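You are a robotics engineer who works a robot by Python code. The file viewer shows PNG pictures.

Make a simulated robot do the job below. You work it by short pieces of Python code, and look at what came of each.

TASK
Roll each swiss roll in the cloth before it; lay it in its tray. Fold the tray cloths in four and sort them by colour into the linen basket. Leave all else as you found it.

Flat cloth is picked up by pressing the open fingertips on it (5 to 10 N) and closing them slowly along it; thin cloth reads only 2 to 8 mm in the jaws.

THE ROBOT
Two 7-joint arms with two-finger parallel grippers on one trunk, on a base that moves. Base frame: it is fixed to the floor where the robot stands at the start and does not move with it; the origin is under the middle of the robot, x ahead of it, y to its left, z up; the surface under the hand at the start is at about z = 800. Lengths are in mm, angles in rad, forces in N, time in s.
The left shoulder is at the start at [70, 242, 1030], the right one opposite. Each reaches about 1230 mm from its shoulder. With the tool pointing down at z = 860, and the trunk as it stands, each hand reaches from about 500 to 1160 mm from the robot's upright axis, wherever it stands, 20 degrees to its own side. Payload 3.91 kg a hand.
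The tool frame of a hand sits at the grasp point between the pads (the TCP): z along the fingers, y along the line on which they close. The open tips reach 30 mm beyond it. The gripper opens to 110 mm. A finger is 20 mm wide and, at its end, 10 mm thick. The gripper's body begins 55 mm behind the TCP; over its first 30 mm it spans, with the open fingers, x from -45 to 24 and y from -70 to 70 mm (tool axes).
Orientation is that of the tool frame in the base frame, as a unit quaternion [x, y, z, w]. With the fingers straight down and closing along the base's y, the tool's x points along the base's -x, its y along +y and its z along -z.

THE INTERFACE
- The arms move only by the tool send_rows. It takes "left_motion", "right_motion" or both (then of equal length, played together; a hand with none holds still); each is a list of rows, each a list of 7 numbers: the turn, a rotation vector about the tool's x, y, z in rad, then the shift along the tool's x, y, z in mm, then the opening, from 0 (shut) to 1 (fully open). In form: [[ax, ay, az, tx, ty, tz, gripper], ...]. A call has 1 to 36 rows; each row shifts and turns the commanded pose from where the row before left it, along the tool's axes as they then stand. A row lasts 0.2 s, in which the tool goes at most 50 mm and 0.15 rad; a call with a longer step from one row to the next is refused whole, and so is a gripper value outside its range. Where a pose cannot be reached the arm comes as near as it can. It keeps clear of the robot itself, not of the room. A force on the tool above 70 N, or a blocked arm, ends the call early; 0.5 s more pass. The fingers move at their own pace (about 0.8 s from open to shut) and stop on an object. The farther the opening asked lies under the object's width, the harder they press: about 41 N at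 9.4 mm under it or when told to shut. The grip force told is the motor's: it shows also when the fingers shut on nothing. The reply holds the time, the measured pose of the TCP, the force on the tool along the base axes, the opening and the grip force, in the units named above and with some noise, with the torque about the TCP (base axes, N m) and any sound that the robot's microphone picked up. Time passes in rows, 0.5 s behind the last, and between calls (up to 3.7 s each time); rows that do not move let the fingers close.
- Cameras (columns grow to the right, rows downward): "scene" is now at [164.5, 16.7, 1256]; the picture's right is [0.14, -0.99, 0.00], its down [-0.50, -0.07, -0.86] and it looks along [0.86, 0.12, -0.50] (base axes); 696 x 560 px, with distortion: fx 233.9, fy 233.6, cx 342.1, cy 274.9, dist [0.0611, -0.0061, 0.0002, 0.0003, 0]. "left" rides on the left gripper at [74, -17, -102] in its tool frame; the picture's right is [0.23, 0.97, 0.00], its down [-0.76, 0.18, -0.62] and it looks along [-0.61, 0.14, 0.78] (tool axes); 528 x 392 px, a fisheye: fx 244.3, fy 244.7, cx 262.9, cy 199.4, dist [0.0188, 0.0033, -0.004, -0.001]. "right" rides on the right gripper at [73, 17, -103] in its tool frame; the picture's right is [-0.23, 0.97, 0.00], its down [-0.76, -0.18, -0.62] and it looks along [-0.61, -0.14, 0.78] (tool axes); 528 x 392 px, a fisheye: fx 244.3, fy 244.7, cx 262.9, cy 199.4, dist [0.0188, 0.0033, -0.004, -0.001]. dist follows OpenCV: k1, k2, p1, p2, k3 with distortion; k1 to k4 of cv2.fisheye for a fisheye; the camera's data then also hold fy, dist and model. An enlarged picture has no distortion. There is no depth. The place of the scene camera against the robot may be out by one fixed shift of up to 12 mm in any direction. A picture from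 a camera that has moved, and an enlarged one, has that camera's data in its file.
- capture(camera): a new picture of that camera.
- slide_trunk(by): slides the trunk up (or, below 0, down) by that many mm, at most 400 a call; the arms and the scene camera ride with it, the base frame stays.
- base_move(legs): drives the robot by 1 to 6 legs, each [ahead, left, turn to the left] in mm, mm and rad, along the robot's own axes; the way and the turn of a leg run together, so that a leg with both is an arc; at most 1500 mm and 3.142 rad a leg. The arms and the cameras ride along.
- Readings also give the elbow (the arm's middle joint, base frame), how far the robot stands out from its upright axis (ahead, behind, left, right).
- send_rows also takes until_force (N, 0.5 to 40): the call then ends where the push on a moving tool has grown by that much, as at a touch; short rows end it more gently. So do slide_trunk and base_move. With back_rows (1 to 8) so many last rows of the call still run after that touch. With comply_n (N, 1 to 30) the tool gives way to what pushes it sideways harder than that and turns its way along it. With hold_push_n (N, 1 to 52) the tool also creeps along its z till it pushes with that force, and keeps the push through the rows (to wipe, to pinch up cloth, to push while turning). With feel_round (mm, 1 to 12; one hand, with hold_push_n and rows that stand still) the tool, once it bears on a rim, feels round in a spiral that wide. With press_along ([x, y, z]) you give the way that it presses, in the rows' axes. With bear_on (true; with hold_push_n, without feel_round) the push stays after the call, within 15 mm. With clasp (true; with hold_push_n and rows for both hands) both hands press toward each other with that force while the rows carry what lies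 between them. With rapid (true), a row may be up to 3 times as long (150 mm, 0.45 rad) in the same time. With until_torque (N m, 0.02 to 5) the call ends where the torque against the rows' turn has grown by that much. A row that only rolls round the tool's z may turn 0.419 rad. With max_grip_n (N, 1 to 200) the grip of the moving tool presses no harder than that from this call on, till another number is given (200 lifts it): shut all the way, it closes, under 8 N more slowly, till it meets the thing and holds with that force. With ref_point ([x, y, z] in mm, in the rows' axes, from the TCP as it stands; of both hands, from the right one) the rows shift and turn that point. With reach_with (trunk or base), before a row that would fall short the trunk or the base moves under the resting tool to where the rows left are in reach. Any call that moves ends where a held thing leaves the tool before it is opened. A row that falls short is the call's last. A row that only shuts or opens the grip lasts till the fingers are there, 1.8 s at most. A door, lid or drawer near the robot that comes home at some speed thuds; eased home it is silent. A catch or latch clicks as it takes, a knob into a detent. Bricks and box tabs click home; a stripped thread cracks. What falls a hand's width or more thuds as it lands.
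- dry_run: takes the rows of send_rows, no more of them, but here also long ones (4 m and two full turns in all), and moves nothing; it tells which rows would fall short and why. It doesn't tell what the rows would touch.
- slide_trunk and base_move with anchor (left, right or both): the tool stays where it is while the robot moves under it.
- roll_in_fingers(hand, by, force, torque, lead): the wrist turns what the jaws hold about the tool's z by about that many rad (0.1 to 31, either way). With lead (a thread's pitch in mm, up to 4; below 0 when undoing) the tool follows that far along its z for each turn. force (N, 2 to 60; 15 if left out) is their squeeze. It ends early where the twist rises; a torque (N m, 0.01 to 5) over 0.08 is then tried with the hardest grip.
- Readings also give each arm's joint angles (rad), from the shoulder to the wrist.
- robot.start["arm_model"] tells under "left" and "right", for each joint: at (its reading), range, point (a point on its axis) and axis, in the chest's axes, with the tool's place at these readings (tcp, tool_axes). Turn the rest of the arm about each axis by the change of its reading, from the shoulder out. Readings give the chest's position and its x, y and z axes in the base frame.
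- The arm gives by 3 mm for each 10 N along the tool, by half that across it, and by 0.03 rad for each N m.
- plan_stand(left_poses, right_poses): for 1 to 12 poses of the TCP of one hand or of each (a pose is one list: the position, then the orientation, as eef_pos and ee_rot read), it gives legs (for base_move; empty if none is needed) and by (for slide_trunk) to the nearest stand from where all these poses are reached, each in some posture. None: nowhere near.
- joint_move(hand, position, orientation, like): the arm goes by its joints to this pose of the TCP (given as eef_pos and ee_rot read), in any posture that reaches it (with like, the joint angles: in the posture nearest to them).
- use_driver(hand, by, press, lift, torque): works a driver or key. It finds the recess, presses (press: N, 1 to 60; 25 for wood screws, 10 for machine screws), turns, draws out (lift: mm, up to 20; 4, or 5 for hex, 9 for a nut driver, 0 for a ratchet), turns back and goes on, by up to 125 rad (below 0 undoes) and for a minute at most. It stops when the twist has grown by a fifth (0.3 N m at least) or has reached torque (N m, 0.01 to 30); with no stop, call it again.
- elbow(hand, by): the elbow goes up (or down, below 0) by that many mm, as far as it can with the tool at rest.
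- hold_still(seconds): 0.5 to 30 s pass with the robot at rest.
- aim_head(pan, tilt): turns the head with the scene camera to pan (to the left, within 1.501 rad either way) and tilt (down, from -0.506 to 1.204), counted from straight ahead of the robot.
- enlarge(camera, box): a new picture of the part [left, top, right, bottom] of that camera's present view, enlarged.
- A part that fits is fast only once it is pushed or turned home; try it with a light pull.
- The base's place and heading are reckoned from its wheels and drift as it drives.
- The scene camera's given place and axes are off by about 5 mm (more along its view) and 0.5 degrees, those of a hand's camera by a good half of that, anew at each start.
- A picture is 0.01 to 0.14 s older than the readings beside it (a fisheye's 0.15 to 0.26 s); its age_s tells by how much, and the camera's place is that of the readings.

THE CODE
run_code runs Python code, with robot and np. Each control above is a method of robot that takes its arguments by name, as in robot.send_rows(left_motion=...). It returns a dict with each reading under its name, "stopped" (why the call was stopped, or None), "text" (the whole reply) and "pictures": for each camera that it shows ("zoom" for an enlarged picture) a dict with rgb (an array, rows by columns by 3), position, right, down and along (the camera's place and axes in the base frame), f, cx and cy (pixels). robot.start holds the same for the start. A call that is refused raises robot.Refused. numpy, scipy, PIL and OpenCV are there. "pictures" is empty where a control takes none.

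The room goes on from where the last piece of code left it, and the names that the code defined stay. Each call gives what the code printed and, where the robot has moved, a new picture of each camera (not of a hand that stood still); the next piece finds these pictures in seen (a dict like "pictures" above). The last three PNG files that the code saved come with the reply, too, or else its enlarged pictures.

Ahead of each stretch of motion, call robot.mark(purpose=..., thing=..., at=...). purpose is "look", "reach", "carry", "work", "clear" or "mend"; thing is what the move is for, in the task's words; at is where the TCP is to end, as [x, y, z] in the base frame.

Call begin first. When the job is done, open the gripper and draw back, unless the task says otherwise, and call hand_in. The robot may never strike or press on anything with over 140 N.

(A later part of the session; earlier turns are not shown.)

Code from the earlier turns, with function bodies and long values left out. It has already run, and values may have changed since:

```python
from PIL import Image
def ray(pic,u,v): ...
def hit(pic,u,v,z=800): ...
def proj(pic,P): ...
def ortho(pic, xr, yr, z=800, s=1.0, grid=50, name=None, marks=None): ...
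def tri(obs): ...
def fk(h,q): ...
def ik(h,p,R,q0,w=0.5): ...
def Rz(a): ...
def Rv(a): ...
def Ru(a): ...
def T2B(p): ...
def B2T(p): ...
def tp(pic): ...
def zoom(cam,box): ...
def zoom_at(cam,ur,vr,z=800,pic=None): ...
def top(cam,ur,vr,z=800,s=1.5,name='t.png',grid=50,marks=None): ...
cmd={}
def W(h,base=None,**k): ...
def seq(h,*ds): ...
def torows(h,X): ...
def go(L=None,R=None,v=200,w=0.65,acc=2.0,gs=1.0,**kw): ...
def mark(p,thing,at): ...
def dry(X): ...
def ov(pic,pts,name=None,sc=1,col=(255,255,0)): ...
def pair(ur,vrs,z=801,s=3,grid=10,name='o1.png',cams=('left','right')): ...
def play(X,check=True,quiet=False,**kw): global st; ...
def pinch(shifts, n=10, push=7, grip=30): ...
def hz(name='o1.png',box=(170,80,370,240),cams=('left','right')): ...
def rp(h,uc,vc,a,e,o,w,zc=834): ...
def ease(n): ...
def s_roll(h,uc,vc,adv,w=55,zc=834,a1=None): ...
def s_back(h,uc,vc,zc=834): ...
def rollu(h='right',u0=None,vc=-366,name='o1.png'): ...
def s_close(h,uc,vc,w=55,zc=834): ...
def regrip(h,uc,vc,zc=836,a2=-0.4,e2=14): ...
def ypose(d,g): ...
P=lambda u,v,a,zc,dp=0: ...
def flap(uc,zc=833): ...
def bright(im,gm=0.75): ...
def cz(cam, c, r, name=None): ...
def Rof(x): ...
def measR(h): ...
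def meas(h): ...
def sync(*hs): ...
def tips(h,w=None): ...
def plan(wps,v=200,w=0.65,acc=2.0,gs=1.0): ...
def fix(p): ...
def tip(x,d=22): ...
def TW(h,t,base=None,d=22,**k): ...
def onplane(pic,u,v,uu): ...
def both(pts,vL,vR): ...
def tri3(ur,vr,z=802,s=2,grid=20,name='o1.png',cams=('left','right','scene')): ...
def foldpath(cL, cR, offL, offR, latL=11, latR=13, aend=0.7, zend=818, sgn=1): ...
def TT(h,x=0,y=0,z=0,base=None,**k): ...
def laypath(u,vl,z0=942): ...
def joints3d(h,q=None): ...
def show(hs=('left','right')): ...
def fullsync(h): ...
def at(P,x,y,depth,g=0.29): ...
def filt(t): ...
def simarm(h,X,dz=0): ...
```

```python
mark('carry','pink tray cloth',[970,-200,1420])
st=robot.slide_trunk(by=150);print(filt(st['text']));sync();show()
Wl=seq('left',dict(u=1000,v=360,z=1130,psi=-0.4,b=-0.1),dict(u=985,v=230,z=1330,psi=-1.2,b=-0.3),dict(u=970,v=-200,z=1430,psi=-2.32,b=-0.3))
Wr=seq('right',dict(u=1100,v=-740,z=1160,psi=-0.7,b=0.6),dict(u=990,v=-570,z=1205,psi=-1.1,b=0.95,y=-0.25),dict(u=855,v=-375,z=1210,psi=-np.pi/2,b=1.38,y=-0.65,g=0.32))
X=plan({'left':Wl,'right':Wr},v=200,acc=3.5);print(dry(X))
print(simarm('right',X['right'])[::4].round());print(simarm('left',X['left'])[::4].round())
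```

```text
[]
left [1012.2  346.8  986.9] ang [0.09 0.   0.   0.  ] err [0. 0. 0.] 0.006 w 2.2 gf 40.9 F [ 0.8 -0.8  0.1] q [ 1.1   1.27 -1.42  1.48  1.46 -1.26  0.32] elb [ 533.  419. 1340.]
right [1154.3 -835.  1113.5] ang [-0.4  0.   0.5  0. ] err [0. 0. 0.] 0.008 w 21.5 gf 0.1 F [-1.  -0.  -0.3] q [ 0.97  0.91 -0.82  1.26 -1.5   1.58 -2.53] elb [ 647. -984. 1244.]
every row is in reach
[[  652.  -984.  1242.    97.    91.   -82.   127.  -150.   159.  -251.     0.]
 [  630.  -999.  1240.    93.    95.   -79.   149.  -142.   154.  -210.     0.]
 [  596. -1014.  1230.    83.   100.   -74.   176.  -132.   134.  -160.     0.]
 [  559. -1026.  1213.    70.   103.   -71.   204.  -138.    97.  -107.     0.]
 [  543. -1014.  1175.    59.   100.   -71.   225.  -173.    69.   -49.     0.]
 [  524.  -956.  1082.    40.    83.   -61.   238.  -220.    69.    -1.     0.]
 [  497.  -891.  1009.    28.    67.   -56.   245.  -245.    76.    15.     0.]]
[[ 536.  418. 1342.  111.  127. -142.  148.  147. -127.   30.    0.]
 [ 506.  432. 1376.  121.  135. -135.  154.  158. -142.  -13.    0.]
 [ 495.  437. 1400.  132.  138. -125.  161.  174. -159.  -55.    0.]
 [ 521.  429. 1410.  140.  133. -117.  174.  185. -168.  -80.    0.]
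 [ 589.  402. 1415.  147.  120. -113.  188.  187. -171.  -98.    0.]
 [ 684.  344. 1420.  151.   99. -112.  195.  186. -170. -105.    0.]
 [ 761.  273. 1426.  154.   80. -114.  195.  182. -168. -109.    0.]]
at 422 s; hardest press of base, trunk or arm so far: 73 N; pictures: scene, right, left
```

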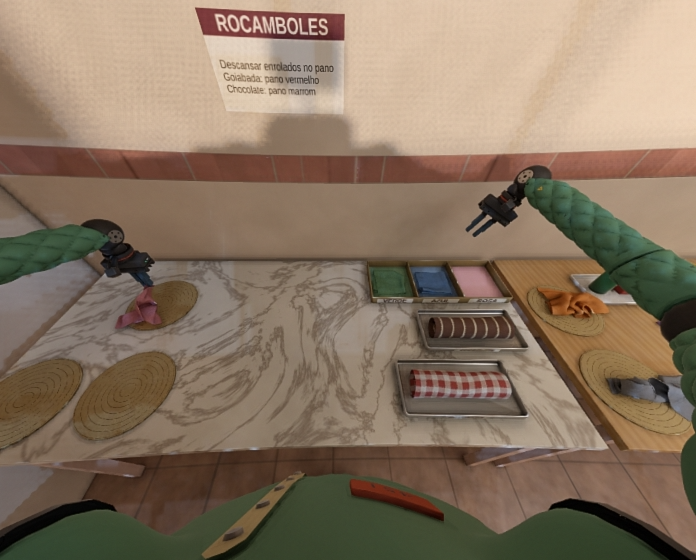

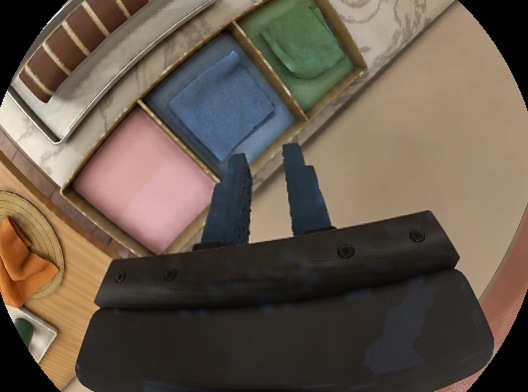

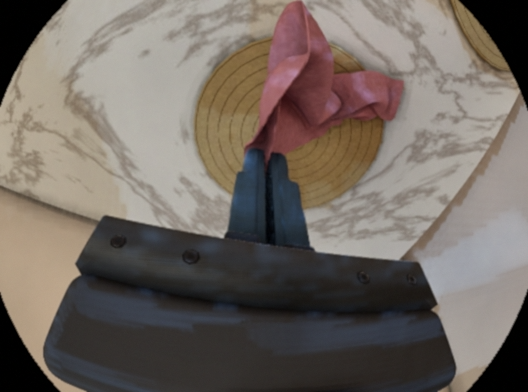

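```python
for name,Wr in (('A',seq('right',dict(u=1100,v=-700,z=1180,psi=-1.2,b=0.4),dict(u=980,v=-520,z=1230,psi=-1.57,b=0.7,y=-0.15),dict(u=860,v=-370,z=1240,b=1.3,y=-0.62,g=0.32))),
                ('B',seq('right',dict(u=1080,v=-680,z=1190,psi=-1.57,b=0.45),dict(u=960,v=-500,z=1240,psi=-1.57,b=0.8,y=-0.3),dict(u=860,v=-370,z=1250,b=1.2,y=-0.62,g=0.32))),
                ('C',seq('right',dict(u=1080,v=-680,z=1190,psi=-1.57,b=0.45),dict(u=960,v=-500,z=1240,psi=-1.57,b=0.8,y=-0.1),dict(u=870,v=-380,z=1240,b=1.3,y=-0.45,g=0.32)))):
    Xr=plan({'right':Wr})['right']
    e=W('right',Xr[-1],u=1000,v=-235,z=1205)
    r=simarm('right',np.vstack([Xr,np.linspace(Xr[-1],e,6)]));print(name);print(r[[len(Xr)-1,-1]].round())
```

```text
A
[[ 549. -902. 1041.   42.   69.  -61.  246. -240.   87.   23.    0.]
 [ 658. -756. 1016.   60.   39.  -77.  208. -248.   85.   14.    0.]]
B
[[ 585. -917. 1077.   54.   73.  -68.  247. -237.   97.   32.    0.]
 [ 685. -772. 1045.   68.   42.  -83.  208. -246.   93.   22.    0.]]
C
[[ 559. -938. 1082.   49.   78.  -64.  239. -207.   75.    0.    0.]
 [ 674. -781. 1042.   66.   44.  -80.  203. -219.   78.   -6.    0.]]
at 422 s; hardest press of base, trunk or arm so far: 73 N; pictures: none, as the robot has not moved
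```

```python
Wl=seq('left',dict(u=1000,v=360,z=1140,psi=-0.4,b=-0.1),dict(u=985,v=230,z=1345,psi=-1.2,b=-0.3),dict(u=970,v=-200,z=1455,psi=-2.32,b=-0.3))
Wr=seq('right',dict(u=1080,v=-680,z=1190,psi=-np.pi/2,b=0.45),dict(u=960,v=-500,z=1240,b=0.8,y=-0.3),dict(u=860,v=-370,z=1255,b=1.2,y=-0.62,g=0.32))
X=plan({'left':Wl,'right':Wr},v=200,acc=3.5);print(simarm('right',X['right'])[:,2].min())
play(X)
st=robot.hold_still(seconds=0.8)
zs=cz('scene',[970,-210,1260],210,'o1.png')
zr=cz('right',[970,-230,1220],140,'o2.png')
```

```text
1087.7112003909876
t 429.7 rows 31
left [ 970.4 -199.4 1455.7] ang [-2.32  0.   -0.3   0.  ] err [0.4 0.6 0.7] 0.003 w 1.8 gf 41.3 F [ 0.1  0.3 -0.1] q [ 1.56  0.78 -1.11  1.95  1.84 -1.7  -1.08] elb [ 762.  266. 1436.]
right [ 861.5 -368.1 1254.4] ang [-1.57  0.    1.2  -0.62] err [ 1.5  1.9 -0.6] 0.007 w 34.5 gf 0.2 F [-0.2  0.2  0.7] q [ 0.58  0.76 -0.72  2.47 -2.39  0.94  0.36] elb [ 591. -927. 1094.]
at 431 s; hardest press of base, trunk or arm so far: 73 N; pictures: scene, right, left, o1.png, o2.png
```

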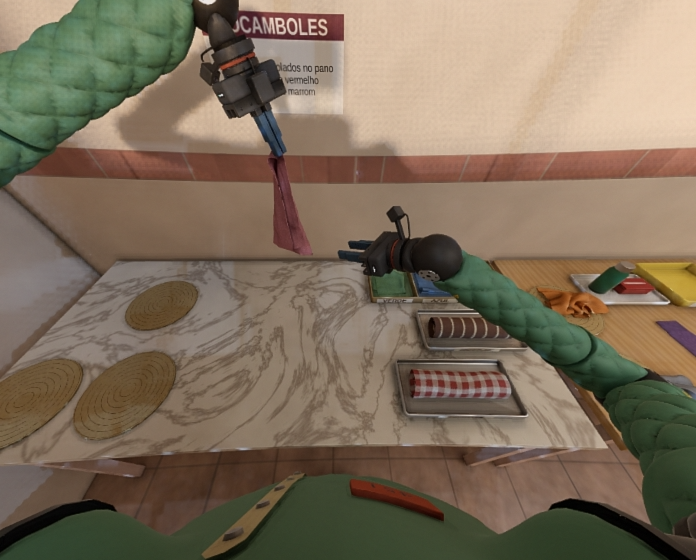

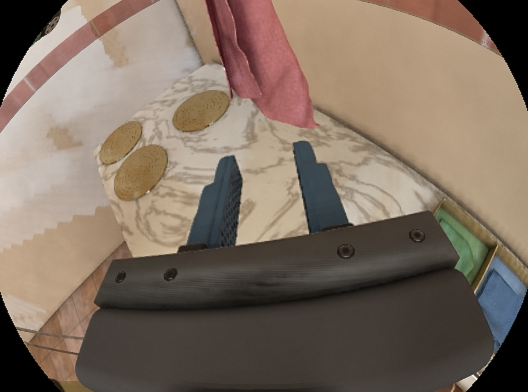

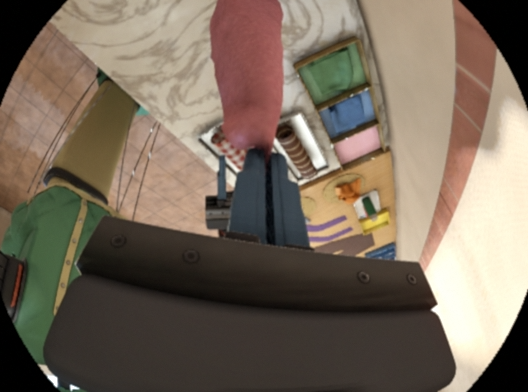

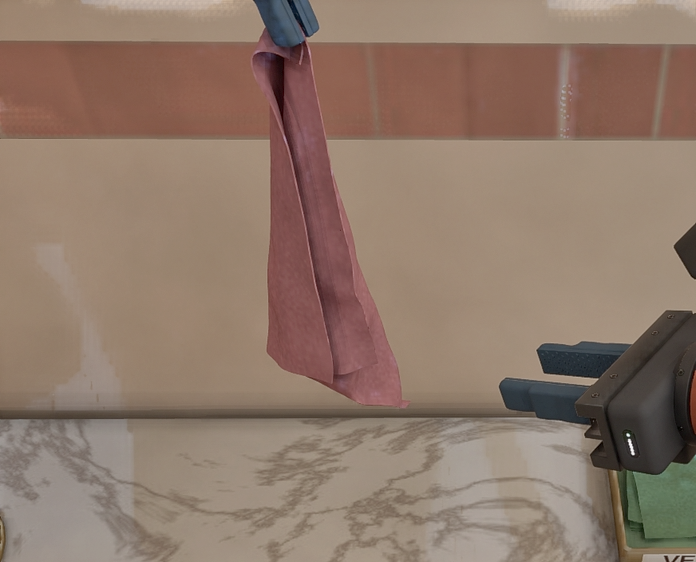

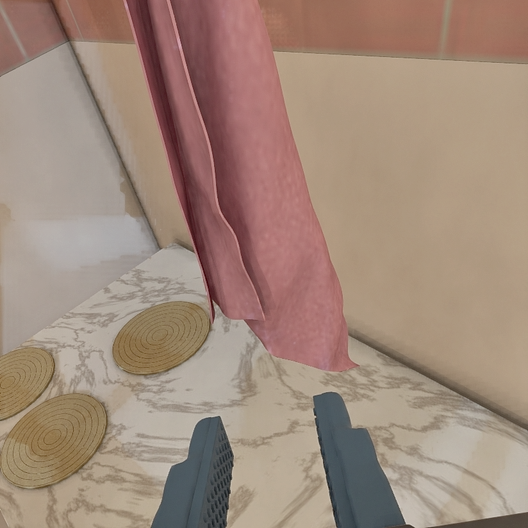

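```python
za=cz('scene',[970,-205,1400],55);zb=cz('scene',[960,-230,1215],70)
Image.fromarray(bright(np.hstack([za['rgb'],zb['rgb']]),0.6)).save('o1.png')
zr2=zoom('right',[200,10,330,140]);zl2=zoom('left',[200,80,320,200])
Image.fromarray(bright(np.hstack([zr2['rgb'],zl2['rgb']]),0.7)).save('o2.png')
```

```text
at 433 s; hardest press of base, trunk or arm so far: 73 N; pictures: o1.png, o2.png
```

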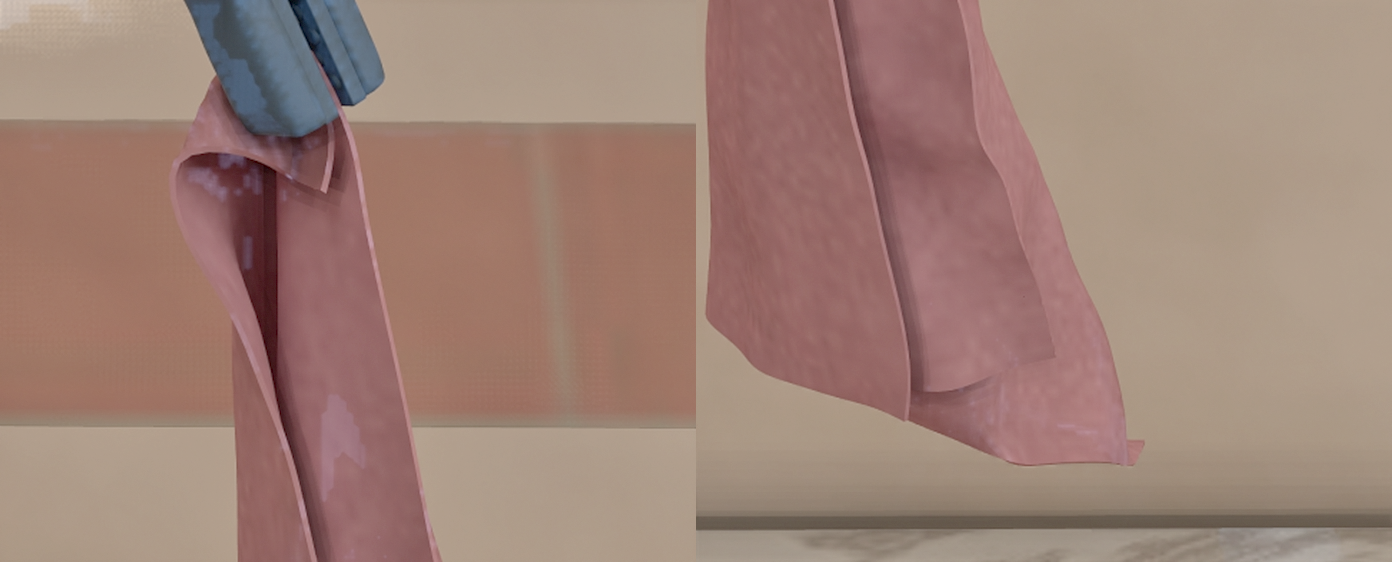

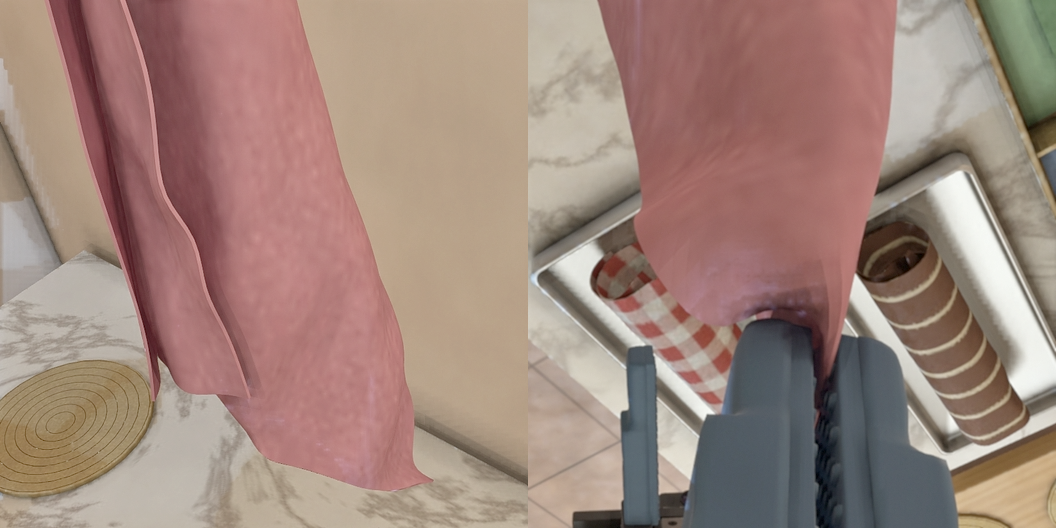

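```python
F_,e=tri([(fix(zb),359,356),(zr2,249,397)]);print('F',F_,e)
E_,e=tri([(fix(zb),210,421),(zr2,155,400)]);print('E',E_,e)
print('F lower edge',tri([(fix(zb),240,391),(zr2,190,393)]))
print('F side edge',tri([(fix(zb),288,150),(zr2,166,200)]))
print('bottom',tri([(fix(zb),448,441),(zr2,433,481)]), tip(meas('left')))
for yy in (-0.62,-0.45,-0.3):
    R=Rof(W('right',y=yy,b=1.3));print(yy,(E_-F_)@R)
```

```text
F [ 954.6 -236.1 1193. ] [0.2, 0.2]
E [ 934.1 -200.5 1189.2] [0.2, 0.2]
F lower edge (array([ 947.1, -206.2, 1187.3]), [0.8, 0.8])
F side edge (array([ 948.5, -227.7, 1260.5]), [0.2, 0.2])
bottom (array([1046.6, -242.2, 1084.2]), [0.5, 0.5]) [ 970.3 -205.8 1434.7]
-0.62 [  0.9 -37.4  17.5]
-0.45 [  2.5 -34.   23.3]
-0.3 [  3.8 -30.2  28. ]
at 433 s; hardest press of base, trunk or arm so far: 73 N; pictures: none, as the robot has not moved
```

```python
sync('right')
R=Rof(W('right',y=-0.08,b=1.3))
def at(P,x,y,depth,g=0.27): 
    p=P+x*R[:,0]+y*R[:,1]+(depth-30)*R[:,2];return dict(u=p[0],v=p[1],z=p[2],y=-0.08,b=1.3,a=0,psi=-np.pi/2,g=g)
X=plan({'right':seq('right',at(F_,14,-3,-40),at(F_,13,-3,24))},v=120)
r=simarm('right',X['right']);print(r[[0,len(r)//2,-1]].round());assert r[:,2].min()>1040
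mark('reach','pink tray cloth, second corner',F_)
play(X)
zr2=zoom('right',[190,60,350,220]);zb=cz('scene',[955,-240,1205],60)
Image.fromarray(bright(np.hstack([zr2['rgb'],zb['rgb'][:528]]),0.7)).save('o2.png')
```

```text
[[ 596. -932. 1100.   60.   77.  -73.  245. -233.   91.   32.    0.]
 [ 660. -874. 1096.   71.   63.  -80.  207. -151.   82.  -57.    0.]
 [ 687. -822. 1079.   73.   52.  -87.  201. -162.   79.  -52.    0.]]
t 435.5 rows 10
right [ 953.4 -241.4 1205.4] ang [-1.57  0.    1.3  -0.08] err [ 1.9 -3.2 -1.8] 0.006 w 29.2 gf 0.1 F [ 0.4  0.1 -0.7] q [ 0.8   0.57 -0.96  2.02 -1.58  0.71 -0.52] elb [ 697. -841. 1107.]
at 436 s; hardest press of base, trunk or arm so far: 73 N; pictures: scene, right, o2.png
```

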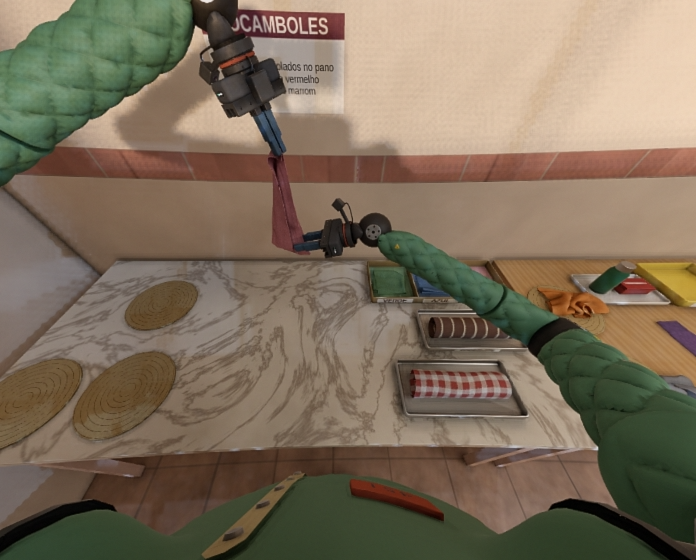

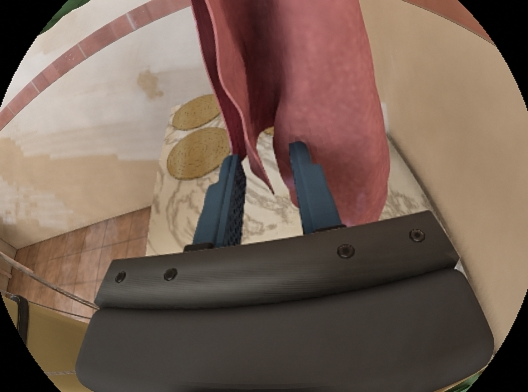

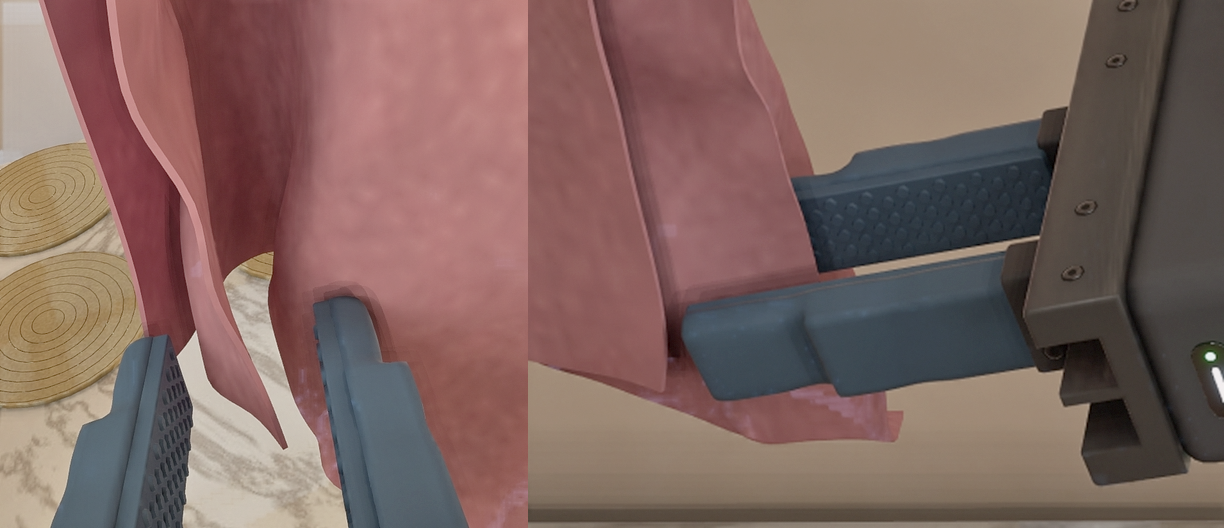

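```python
play({'right':[W('right',g=0)]},check=False,max_grip_n=200)
sync()
print(np.linalg.norm(tip(cmd['left'])-tip(cmd['right'])))
Lw=[TW('left',[950,-165,1385],psi=-2.55,b=-0.3),TW('left',[915,-130,1280],psi=-2.9,b=-0.25),TW('left',[870,-110,1120],psi=-np.pi,b=-0.1)]
Rw=[TW('right',[945,-285,1215],b=0.95,y=-0.05),TW('right',[915,-330,1195],b=0.55,y=0),TW('right',[870,-330,1120],b=0.15,y=0)]
X=plan({'left':Lw,'right':Rw},acc=3)
print([round(np.linalg.norm(tip(a)-tip(b))) for a,b in zip(X['left'],X['right'])])
r=simarm('right',X['right']);print(r[:,2].min());assert r[:,2].min()>1040
assert st['right_width']>1.0
mark('work','pink tray cloth',Rw[-1])
play(X)
sync()
X={'left':[W('left',dv=2.5*k) for k in range(1,9)],'right':[W('right',dv=-2.5*k) for k in range(1,9)]}
play(X,until_force=1.5)
print(np.linalg.norm(tip(meas('left'))-tip(meas('right'))))
zs=cz('scene',[870,-220,1010],200,'o1.png')
```

```text
t 437.6 rows 1
right [ 953.1 -241.7 1205.2] ang [-1.57  0.    1.3  -0.08] err [ 1.7 -3.5 -2. ] 0.005 w 2.1 gf 40.8 F [-0.1  0.4 -0.5] q [ 0.8   0.57 -0.96  2.02 -1.59  0.71 -0.52] elb [ 695. -839. 1109.]
235.74871437981108
[233, 225, 215, 209, 209, 212, 216, 217, 217, 219, 221, 221, 220, 220]
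1112.6745799392254
t 441.6 rows 14
left [ 870.4 -112.2 1143.7] ang [-3.14  0.   -0.1   0.  ] err [ 0.4 -4.4  1.8] 0.008 w 1.8 gf 41.1 F [ 0.8  0.5 -0.4] q [ 1.18  1.03 -1.3   2.26  1.41 -1.54 -1.94] elb [ 644.  359. 1311.]
right [ 869.7 -330.7 1142.6] ang [-1.57  0.    0.15  0.  ] err [-0.3  2.6  0.8] 0.008 w 2.1 gf 40.5 F [ 0.1  0.3 -0.1] q [ 1.2   0.6  -1.34  2.16 -1.82  1.6  -0.07] elb [ 781. -851. 1259.]
  >> stopped in row 5 (left hand): the force on the tool changed by as much as was asked; the commanded pose now lies on the row's line, as far along as the tool got
STOPPED stopped in row 5 (left hand): the force on the tool changed by as much as was asked; the commanded pose now lies on the row's line, as far along as the tool got
t 443.1 rows 8
left [ 870.3 -105.3 1142. ] ang [-3.14  0.   -0.1   0.  ] err [0. 0. 0.] 0.008 w 1.8 gf 41.5 F [-0.6 -1.6  0.2] q [ 1.18  1.04 -1.3   2.25  1.41 -1.54 -1.95] elb [ 638.  361. 1309.]
right [ 868.8 -337.2 1142.3] ang [-1.57  0.    0.15  0.  ] err [0. 0. 0.] 0.008 w 2.1 gf 40.9 F [-0.9  1.6 -0.5] q [ 1.2   0.61 -1.34  2.16 -1.81  1.59 -0.08] elb [ 779. -856. 1262.]
226.43268691887204
at 443 s; hardest press of base, trunk or arm so far: 73 N; pictures: scene, right, left, o1.png
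```

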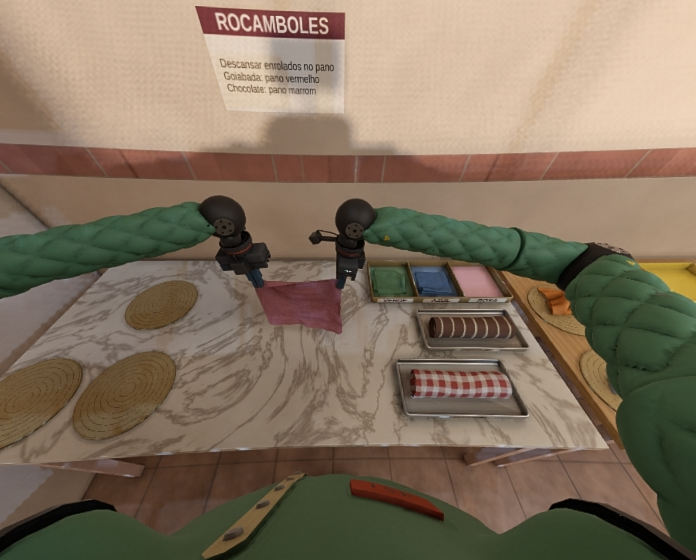

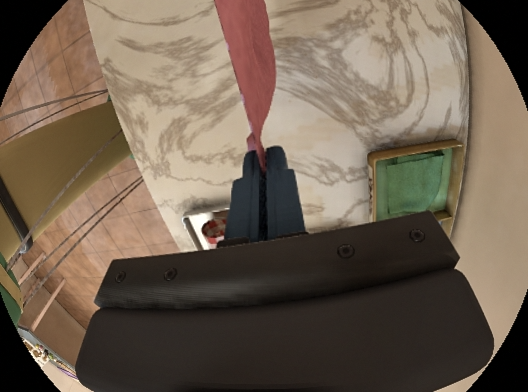

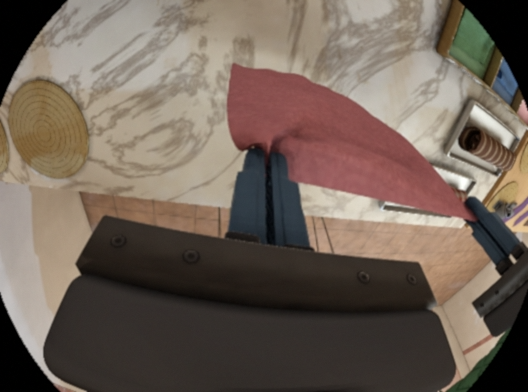

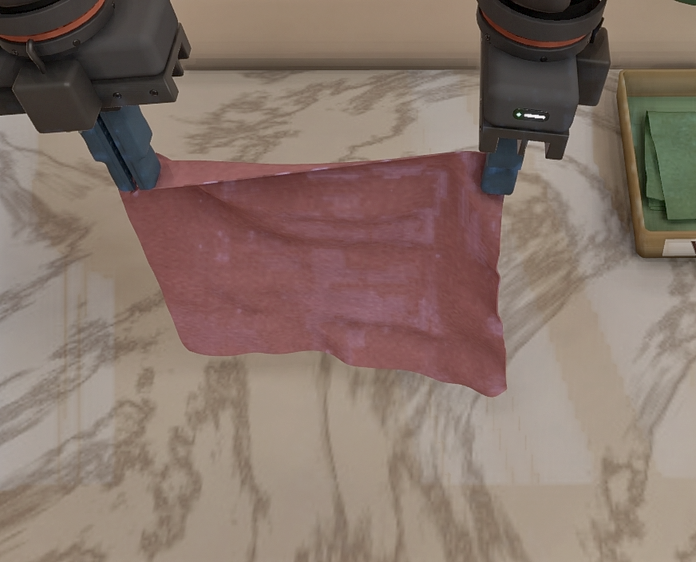

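```python
print(onplane(fix(zs),505,392,860),onplane(fix(zs),188,350,915),onplane(fix(zs),330,351,905),tip(cmd['left']),tip(cmd['right']))
vL,vR=-109,-332
Wp=both([(835,1090,0,0.1),(825,1066,0,0.07),(865,1040,0,0.03),(955,1000,0,0),(1075,917,0,0)],vL,vR)
X=plan(Wp,v=110,acc=2)
for hh in X:
    r=simarm(hh,X[hh]);print(hh,r[:,2].min(),r[-1].round())
mark('work','pink tray cloth',Wp['right'][-1])
play(X)
ps=tri3((830,1110),(-400,-40),s=1.45)
```

```text
[ 860.  -338.9  866.6] [915.  -68.1 845.1] [ 905.  -192.   857.7] [ 870.3 -107.5 1120.1] [ 868.8 -334.  1120.5]
left 1230.3964493641884 [ 734.  251. 1230.  109.   75. -142.  163.  121. -141. -225.    0.]
right 1209.2175540917553 [ 811. -758. 1209.  114.   41. -149.  151. -196.  145.  -48.    0.]
t 447.5 rows 19
left [1074.1 -109.4  941.1] ang [-3.14  0.    0.    0.  ] err [-0.9 -0.4  2.1] 0.001 w 1.8 gf 41.1 F [ 0.2 -0.7 -0.8] q [ 1.09  0.75 -1.42  1.64  1.2  -1.41 -2.24] elb [ 730.  252. 1229.]
right [1073.6 -335.1  939.1] ang [-1.57  0.    0.    0.  ] err [-1.4 -3.1  0.1] 0.009 w 2.1 gf 40.4 F [0.4 0.2 0. ] q [ 1.13  0.42 -1.49  1.52 -1.98  1.45 -0.46] elb [ 806. -761. 1209.]
at 447 s; hardest press of base, trunk or arm so far: 73 N; pictures: scene, right, left, o1.png
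```

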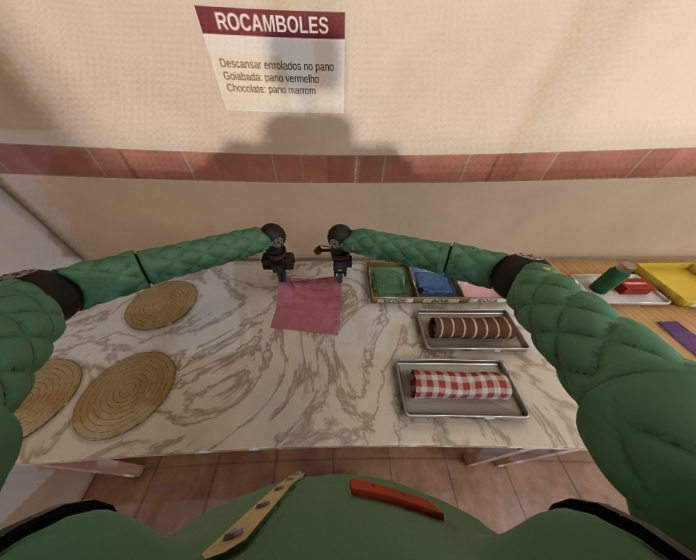

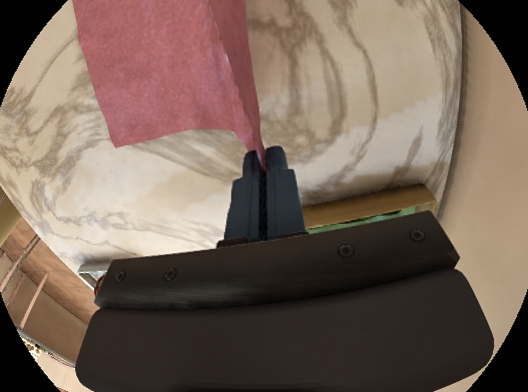

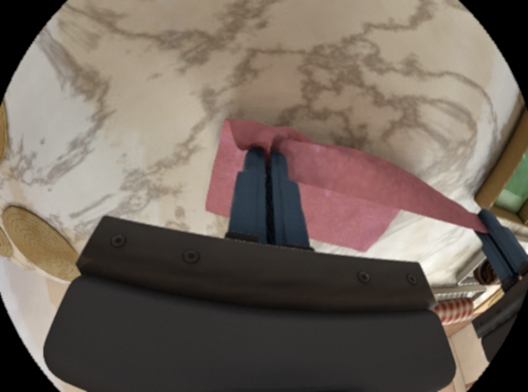

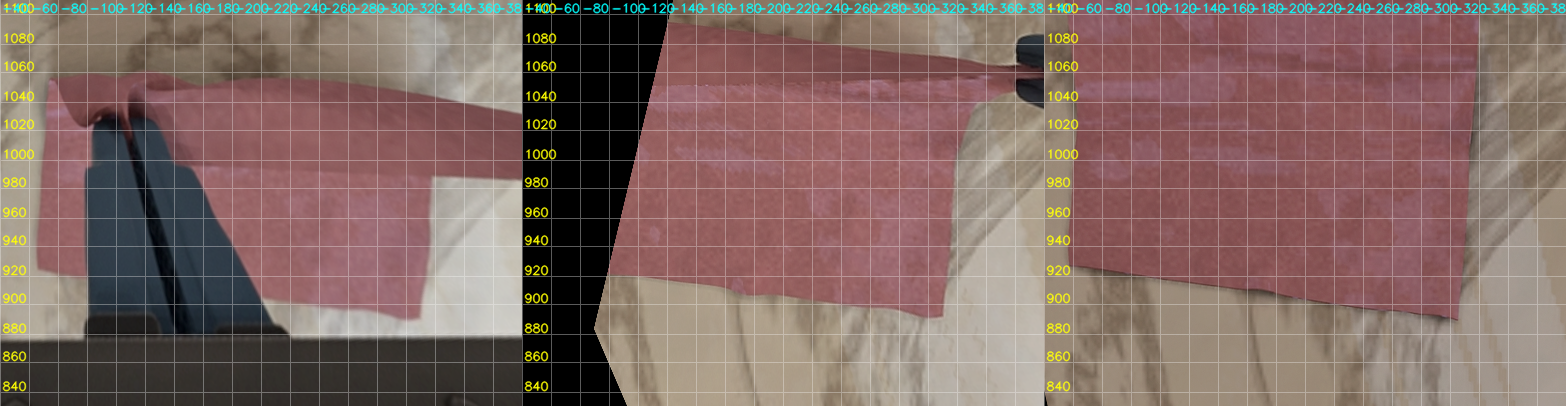

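```python
sync()
cL,cR=np.array([925.,-65]),np.array([891.,-330])
lat=(cL-cR)/np.linalg.norm(cL-cR);ah=np.array([lat[1],-lat[0]]);yaw=np.arctan2(ah[1],ah[0])
Wp={'left':[],'right':[]}
for s,z,f,dl in ((128,912,0.25,0),(72,890,0.55,6),(26,855,0.85,13),(5,830,0.97,12),(0,816,1,0)):
    k=min(1,f*1.3)
    for hh,c,off,l,ae,dz in (('left',cL,15,-33,-0.12,0),('right',cR,27,10,-0.65,3)):
        t0=tip(cmd[hh]);l0=(t0[:2]-c)@lat
        p=c+ah*(s+off*(0.4+0.6*f)+(1-k)*(-8 if hh=='left' else 8))+lat*(l0+(l-l0)*k+dl)
        Wp[hh].append(TW(hh,[p[0],p[1],z+dz*f],a=ae*f,b=0,y=yaw*k))
X=plan(Wp,v=95,acc=2)
print([round(np.linalg.norm(tip(a)-tip(b))) for a,b in zip(X['left'],X['right'])]);print(dry(X))
for hh in X:
    r=simarm(hh,X[hh]);print(hh,r[:,2].min(),r[-1].round())
```

```text
[226, 225, 225, 224, 224, 224, 224, 224, 224, 224, 224, 225, 225, 225]
every row is in reach
left 1193.8459094467694 [ 654.  306. 1194.   91.   88. -151.  189.   91. -122. -215.    0.]
right 1131.2543026597791 [ 782. -778. 1168.  107.   45. -189.  191. -285.  143.   33.    0.]
at 447 s; hardest press of base, trunk or arm so far: 73 N; pictures: scene
```

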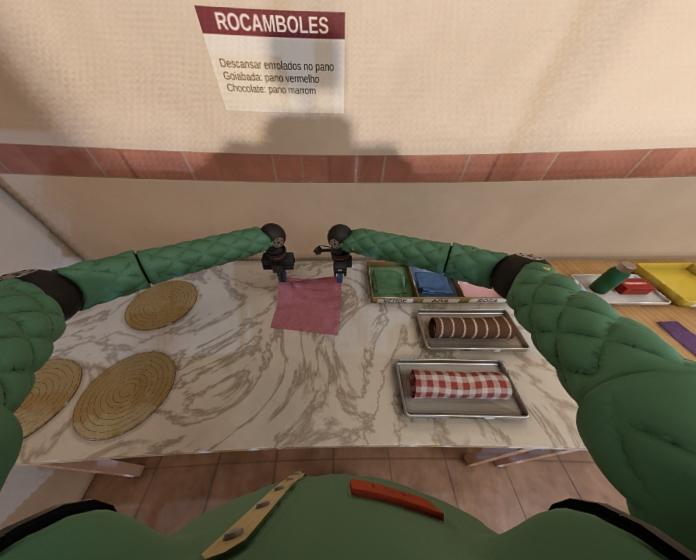

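```python
mark('work','pink tray cloth',Wp['right'][-1])
play(X,check=False)
hz(box=(130,20,400,240))
zs=cz('scene',[970,-200,820],170,'o2.png')
```

```text
t 450.9 rows 14
left [934.7 -98.2 835.6] ang [-3.14 -0.12  0.   -0.13] err [ 1.6  1.1 -2.2] 0.008 w 1.8 gf 40.6 F [ 0.5 -0.3  0.2] q [ 0.92  0.88 -1.52  1.88  0.91 -1.21 -2.15] elb [ 652.  302. 1193.]
right [ 905.3 -321.3  839. ] ang [-1.57 -0.65  0.   -0.13] err [-0.5  0.5  2.5] 0.008 w 2.1 gf 41.6 F [-0.6 -0.5 -0.3] q [ 1.04  0.45 -1.86  1.9  -2.87  1.44  0.3 ] elb [ 771. -780. 1156.]
at 451 s; hardest press of base, trunk or arm so far: 73 N; pictures: scene, right, left, o1.png, o2.png
```

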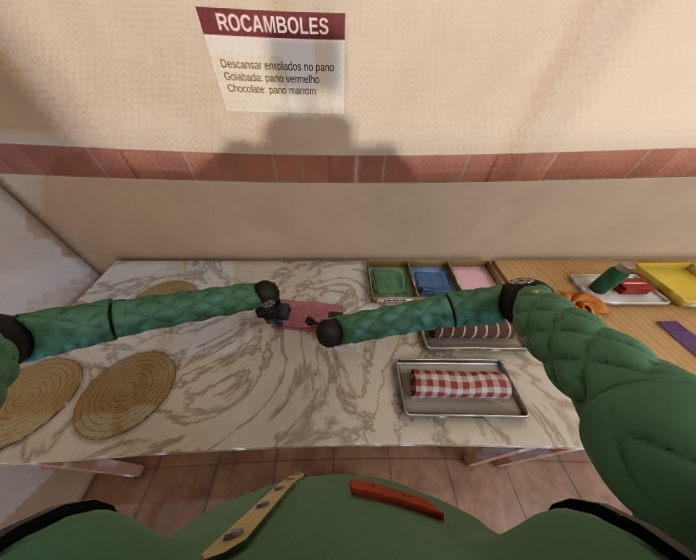

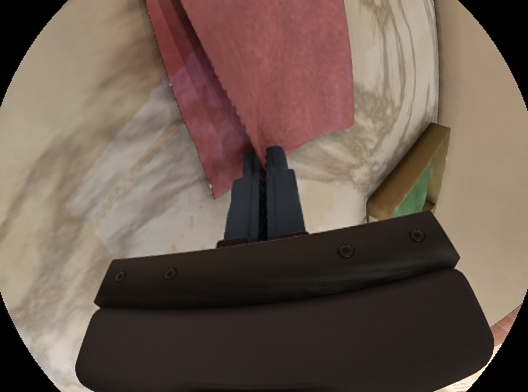

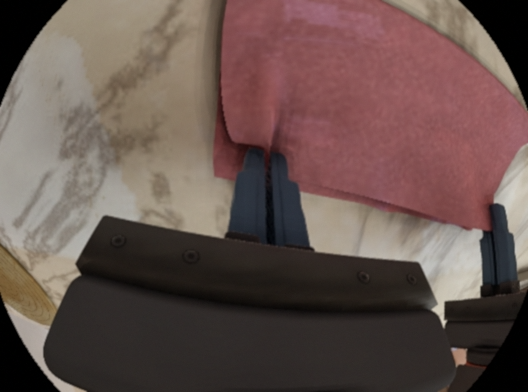

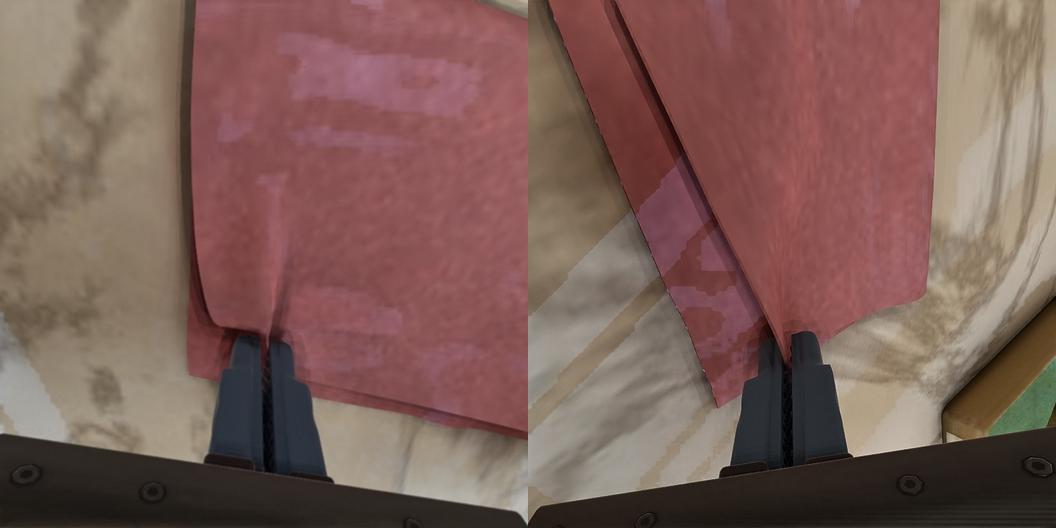

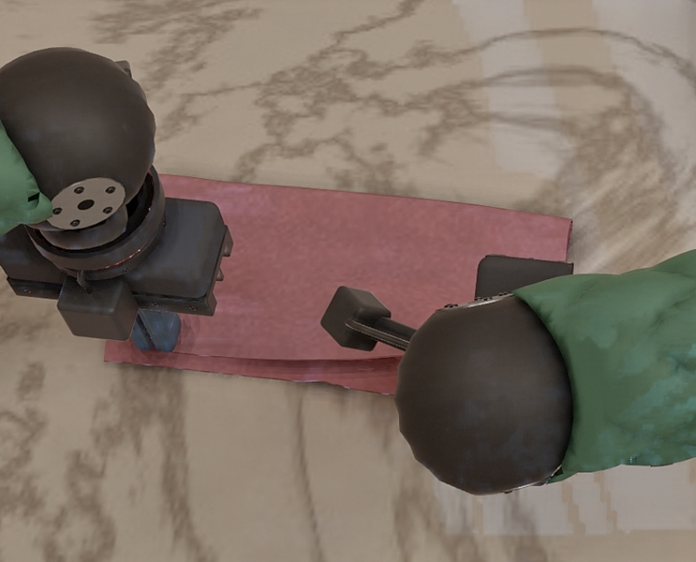

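```python
mark('clear','pink tray cloth',[875,-320,880])
XR=[TT('right',y=y,z=z,g=g) for y,z,g in ((2,0,0.15),(7,0,0.22),(10,0,0.22),(10,-3,0.22),(9,-10,0.22),(7,-22,0.22),(5,-36,0.22),(4,-50,0.22))]
XL=[TT('left',y=y,z=z,g=g) for y,z,g in ((-2,0,0.12),(-6,0,0.22),(-11,-1,0.28),(-13,-2,0.28),(-13,-6,0.28),(-13,-15,0.28),(-13,-30,0.28),(-13,-48,0.28))]
play({'left':XL,'right':XR},quiet=True)
X=plan({'left':seq('left',dict(dz=50,dv=50),dict(u=900,v=170,z=1040,a=0.0,psi=-2.0,y=0)),'right':seq('right',dict(dz=40,du=20,a=-0.4,psi=-1.8),dict(u=965,v=-198,z=940,a=0,psi=-np.pi,g=0.6))})
play(X)
ps=tri3((860,1090),(-370,-30),s=2.2,cams=('right','scene'))
zl=cz('left',[975,-190,810],170,'o2.png')
```

```text
t 457.5 rows 17
left [ 898.7  170.  1038.7] ang [-2.  0.  0.  0.] err [-1.3 -0.  -1.3] 0.007 w 30.8 gf 0.1 F [ 0.2 -0.2  0.5] q [ 1.01  1.36 -1.31  2.    1.34 -1.35 -1.33] elb [ 484.  437. 1352.]
right [ 966.1 -196.9  942.4] ang [-3.14 -0.    0.   -0.13] err [1.1 1.1 2.4] 0.01 w 66.2 gf 0.0 F [-0.2  0.  -0.1] q [ 0.9   0.23 -1.28  1.63 -2.23  1.69  1.38] elb [ 773. -664. 1100.]
at 457 s; hardest press of base, trunk or arm so far: 73 N; pictures: scene, right, left, o1.png, o2.png
```

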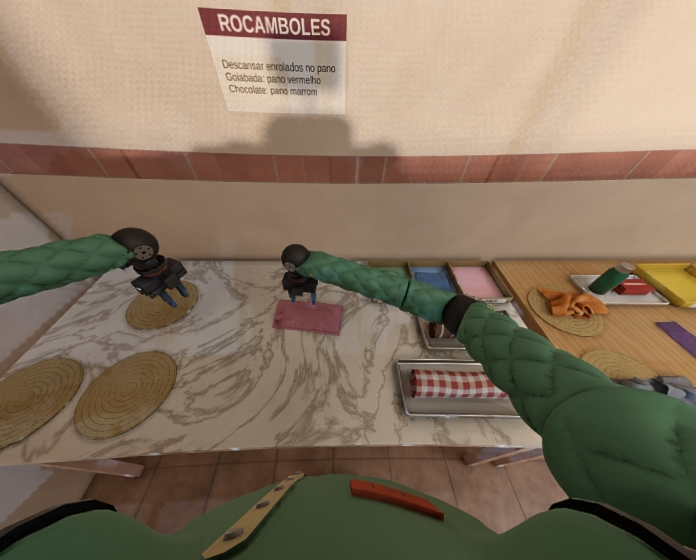

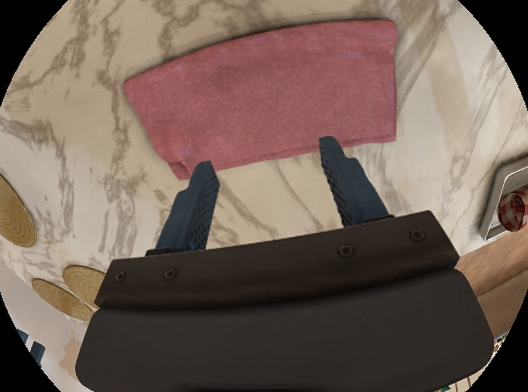

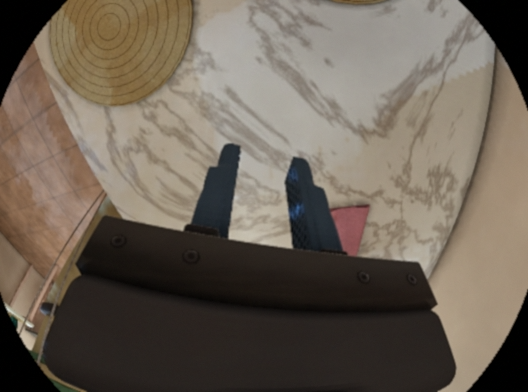

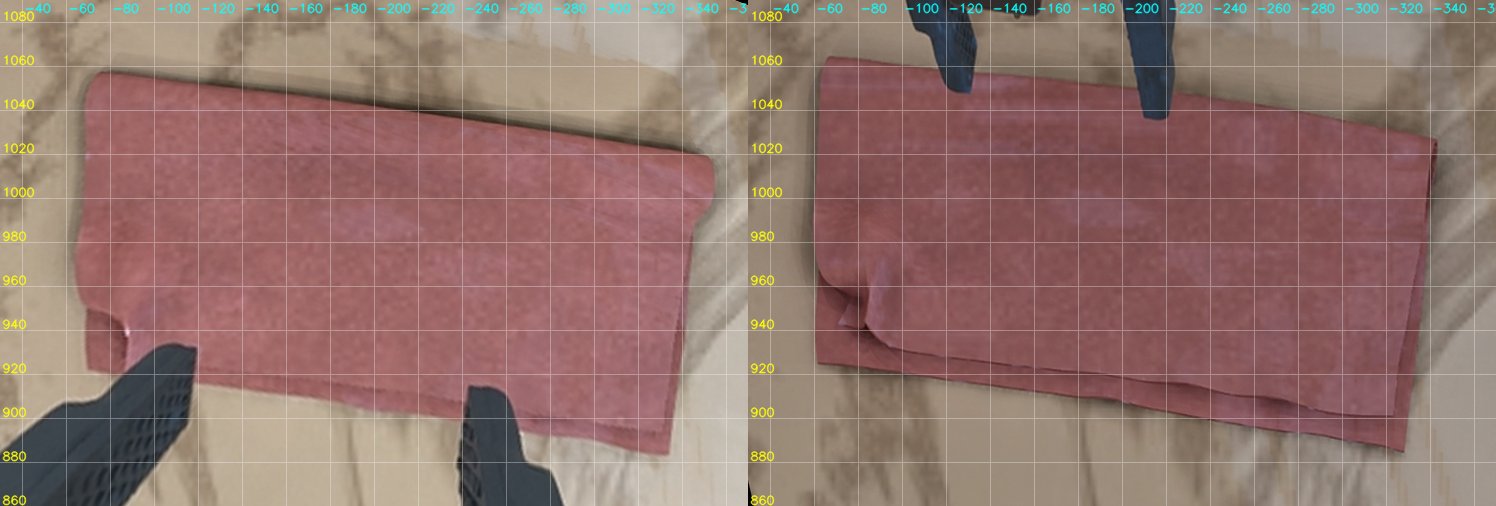

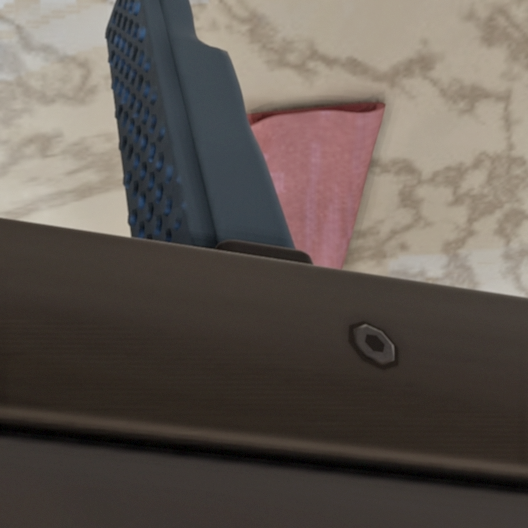

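```python
zc_=cz('scene',[945,-85,810],55,'o1.png')
sync();h='right'
Wp=[W(h,u=972,v=-203,z=831,y=-0.11),W(h,u=972,v=-215,z=985,y=-0.11),TW(h,[1120,-520,1000],y=0,b=0.05),TW(h,[1154,-780,968],y=0,b=0.12)]+[TW(h,[1154,v_-189,z_],b=b_,y=0) for v_,z_,b_ in ((-640,950,0.18),(-715,900,0.35),(-806,826,0.5))]
print(simarm(h,Wp).round());print(simarm(h,Wp,-150).round());print(simarm(h,Wp,-200).round())
```

```text
[[ 750. -653. 1070.   83.   22. -134.  148. -229.  154.  129.    0.]
 [ 784. -678. 1120.   94.   26. -125.  168. -217.  174.  136.    0.]
 [ 739. -860. 1191.  100.   63. -110.  155. -199.  162.   79.    0.]
 [ 671. -949. 1216.   95.   83. -101.  131. -186.  150.   35.    0.]
 [ 660. -957. 1214.   93.   85.  -98.  122. -180.  146.   23.    0.]
 [ 658. -948. 1196.   88.   83.  -90.   97. -165.  143.   -4.    0.]
 [ 755. -852. 1208.  103.   60.  -85.   20. -160.  147.  -59.    1.]]
[[ 784. -666.  967.   94.   24. -125.  166. -218.  174.  136.    0.]
 [ 820. -669. 1028.  106.   24. -114.  177. -203.  192.  144.    0.]
 [ 763. -862. 1088.  111.   62.  -99.  162. -191.  183.   83.    0.]
 [ 680. -961. 1108.  105.   86.  -91.  141. -183.  171.   41.    0.]
 [ 664. -973. 1106.  102.   89.  -88.  133. -178.  167.   30.    0.]
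 [ 650. -977. 1090.   96.   90.  -81.  114. -166.  161.    8.    0.]
 [ 675. -951. 1077.   96.   83.  -77.   75. -158.  161.  -24.    0.]]
[[ 796. -665.  935.   98.   24. -122.  170. -213.  180.  139.    0.]
 [ 832. -662. 1000.  111.   23. -111.  178. -197.  197.  146.    0.]
 [ 773. -858. 1055.  115.   61.  -96.  163. -188.  189.   85.    0.]
 [ 687. -961. 1073.  109.   86.  -87.  142. -182.  178.   42.    0.]
 [ 670. -974. 1070.  106.   90.  -85.  135. -177.  174.   32.    0.]
 [ 652. -982. 1055.   99.   91.  -78.  117. -166.  167.   12.    0.]
 [ 668. -963. 1041.   98.   86.  -74.   82. -159.  166.  -19.    0.]]
at 457 s; hardest press of base, trunk or arm so far: 73 N; pictures: o1.png
```

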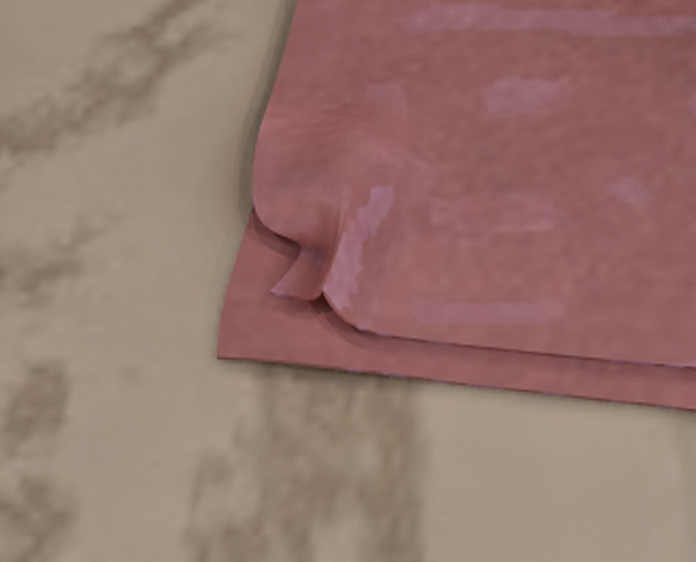

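```python
mark('reach','pink tray cloth',[973,-199,832])
go(R=[dict(u=973,v=-199,z=870,y=-0.115),dict(z=837)],v=120,quiet=True)
play({h:[cmd[h]]*4},check=False,hold_push_n=9)
sync(h)
mark('work','pink tray cloth',[971,-215,832])
pinch({h:(-1.8,-16)},n=14,push=9,grip=200)
ps=tri3((860,1090),(-370,-50),s=2.2,cams=('right','scene'))
```

```text
t 460.2 rows 4
right [ 973.9 -200.2  830.8] ang [-3.14 -0.    0.   -0.12] err [ 0.9 -1.2 -6.2] 0.002 w 66.2 gf 0.0 F [-0.2 -0.9 10.1] q [ 0.84  0.21 -1.34  1.47 -2.29  1.53  1.29] elb [ 750. -655. 1069.]
t 463.7 rows 16
right [ 971.7 -215.4  830.7] ang [-3.14 -0.    0.   -0.12] err [-0.4  0.8 -0.1] 0.004 w 2.9 gf 41.4 F [-0.5  1.8  7.7] q [ 0.84  0.24 -1.34  1.5  -2.29  1.53  1.29] elb [ 747. -666. 1070.]
at 464 s; hardest press of base, trunk or arm so far: 73 N; pictures: scene, right, o1.png
```

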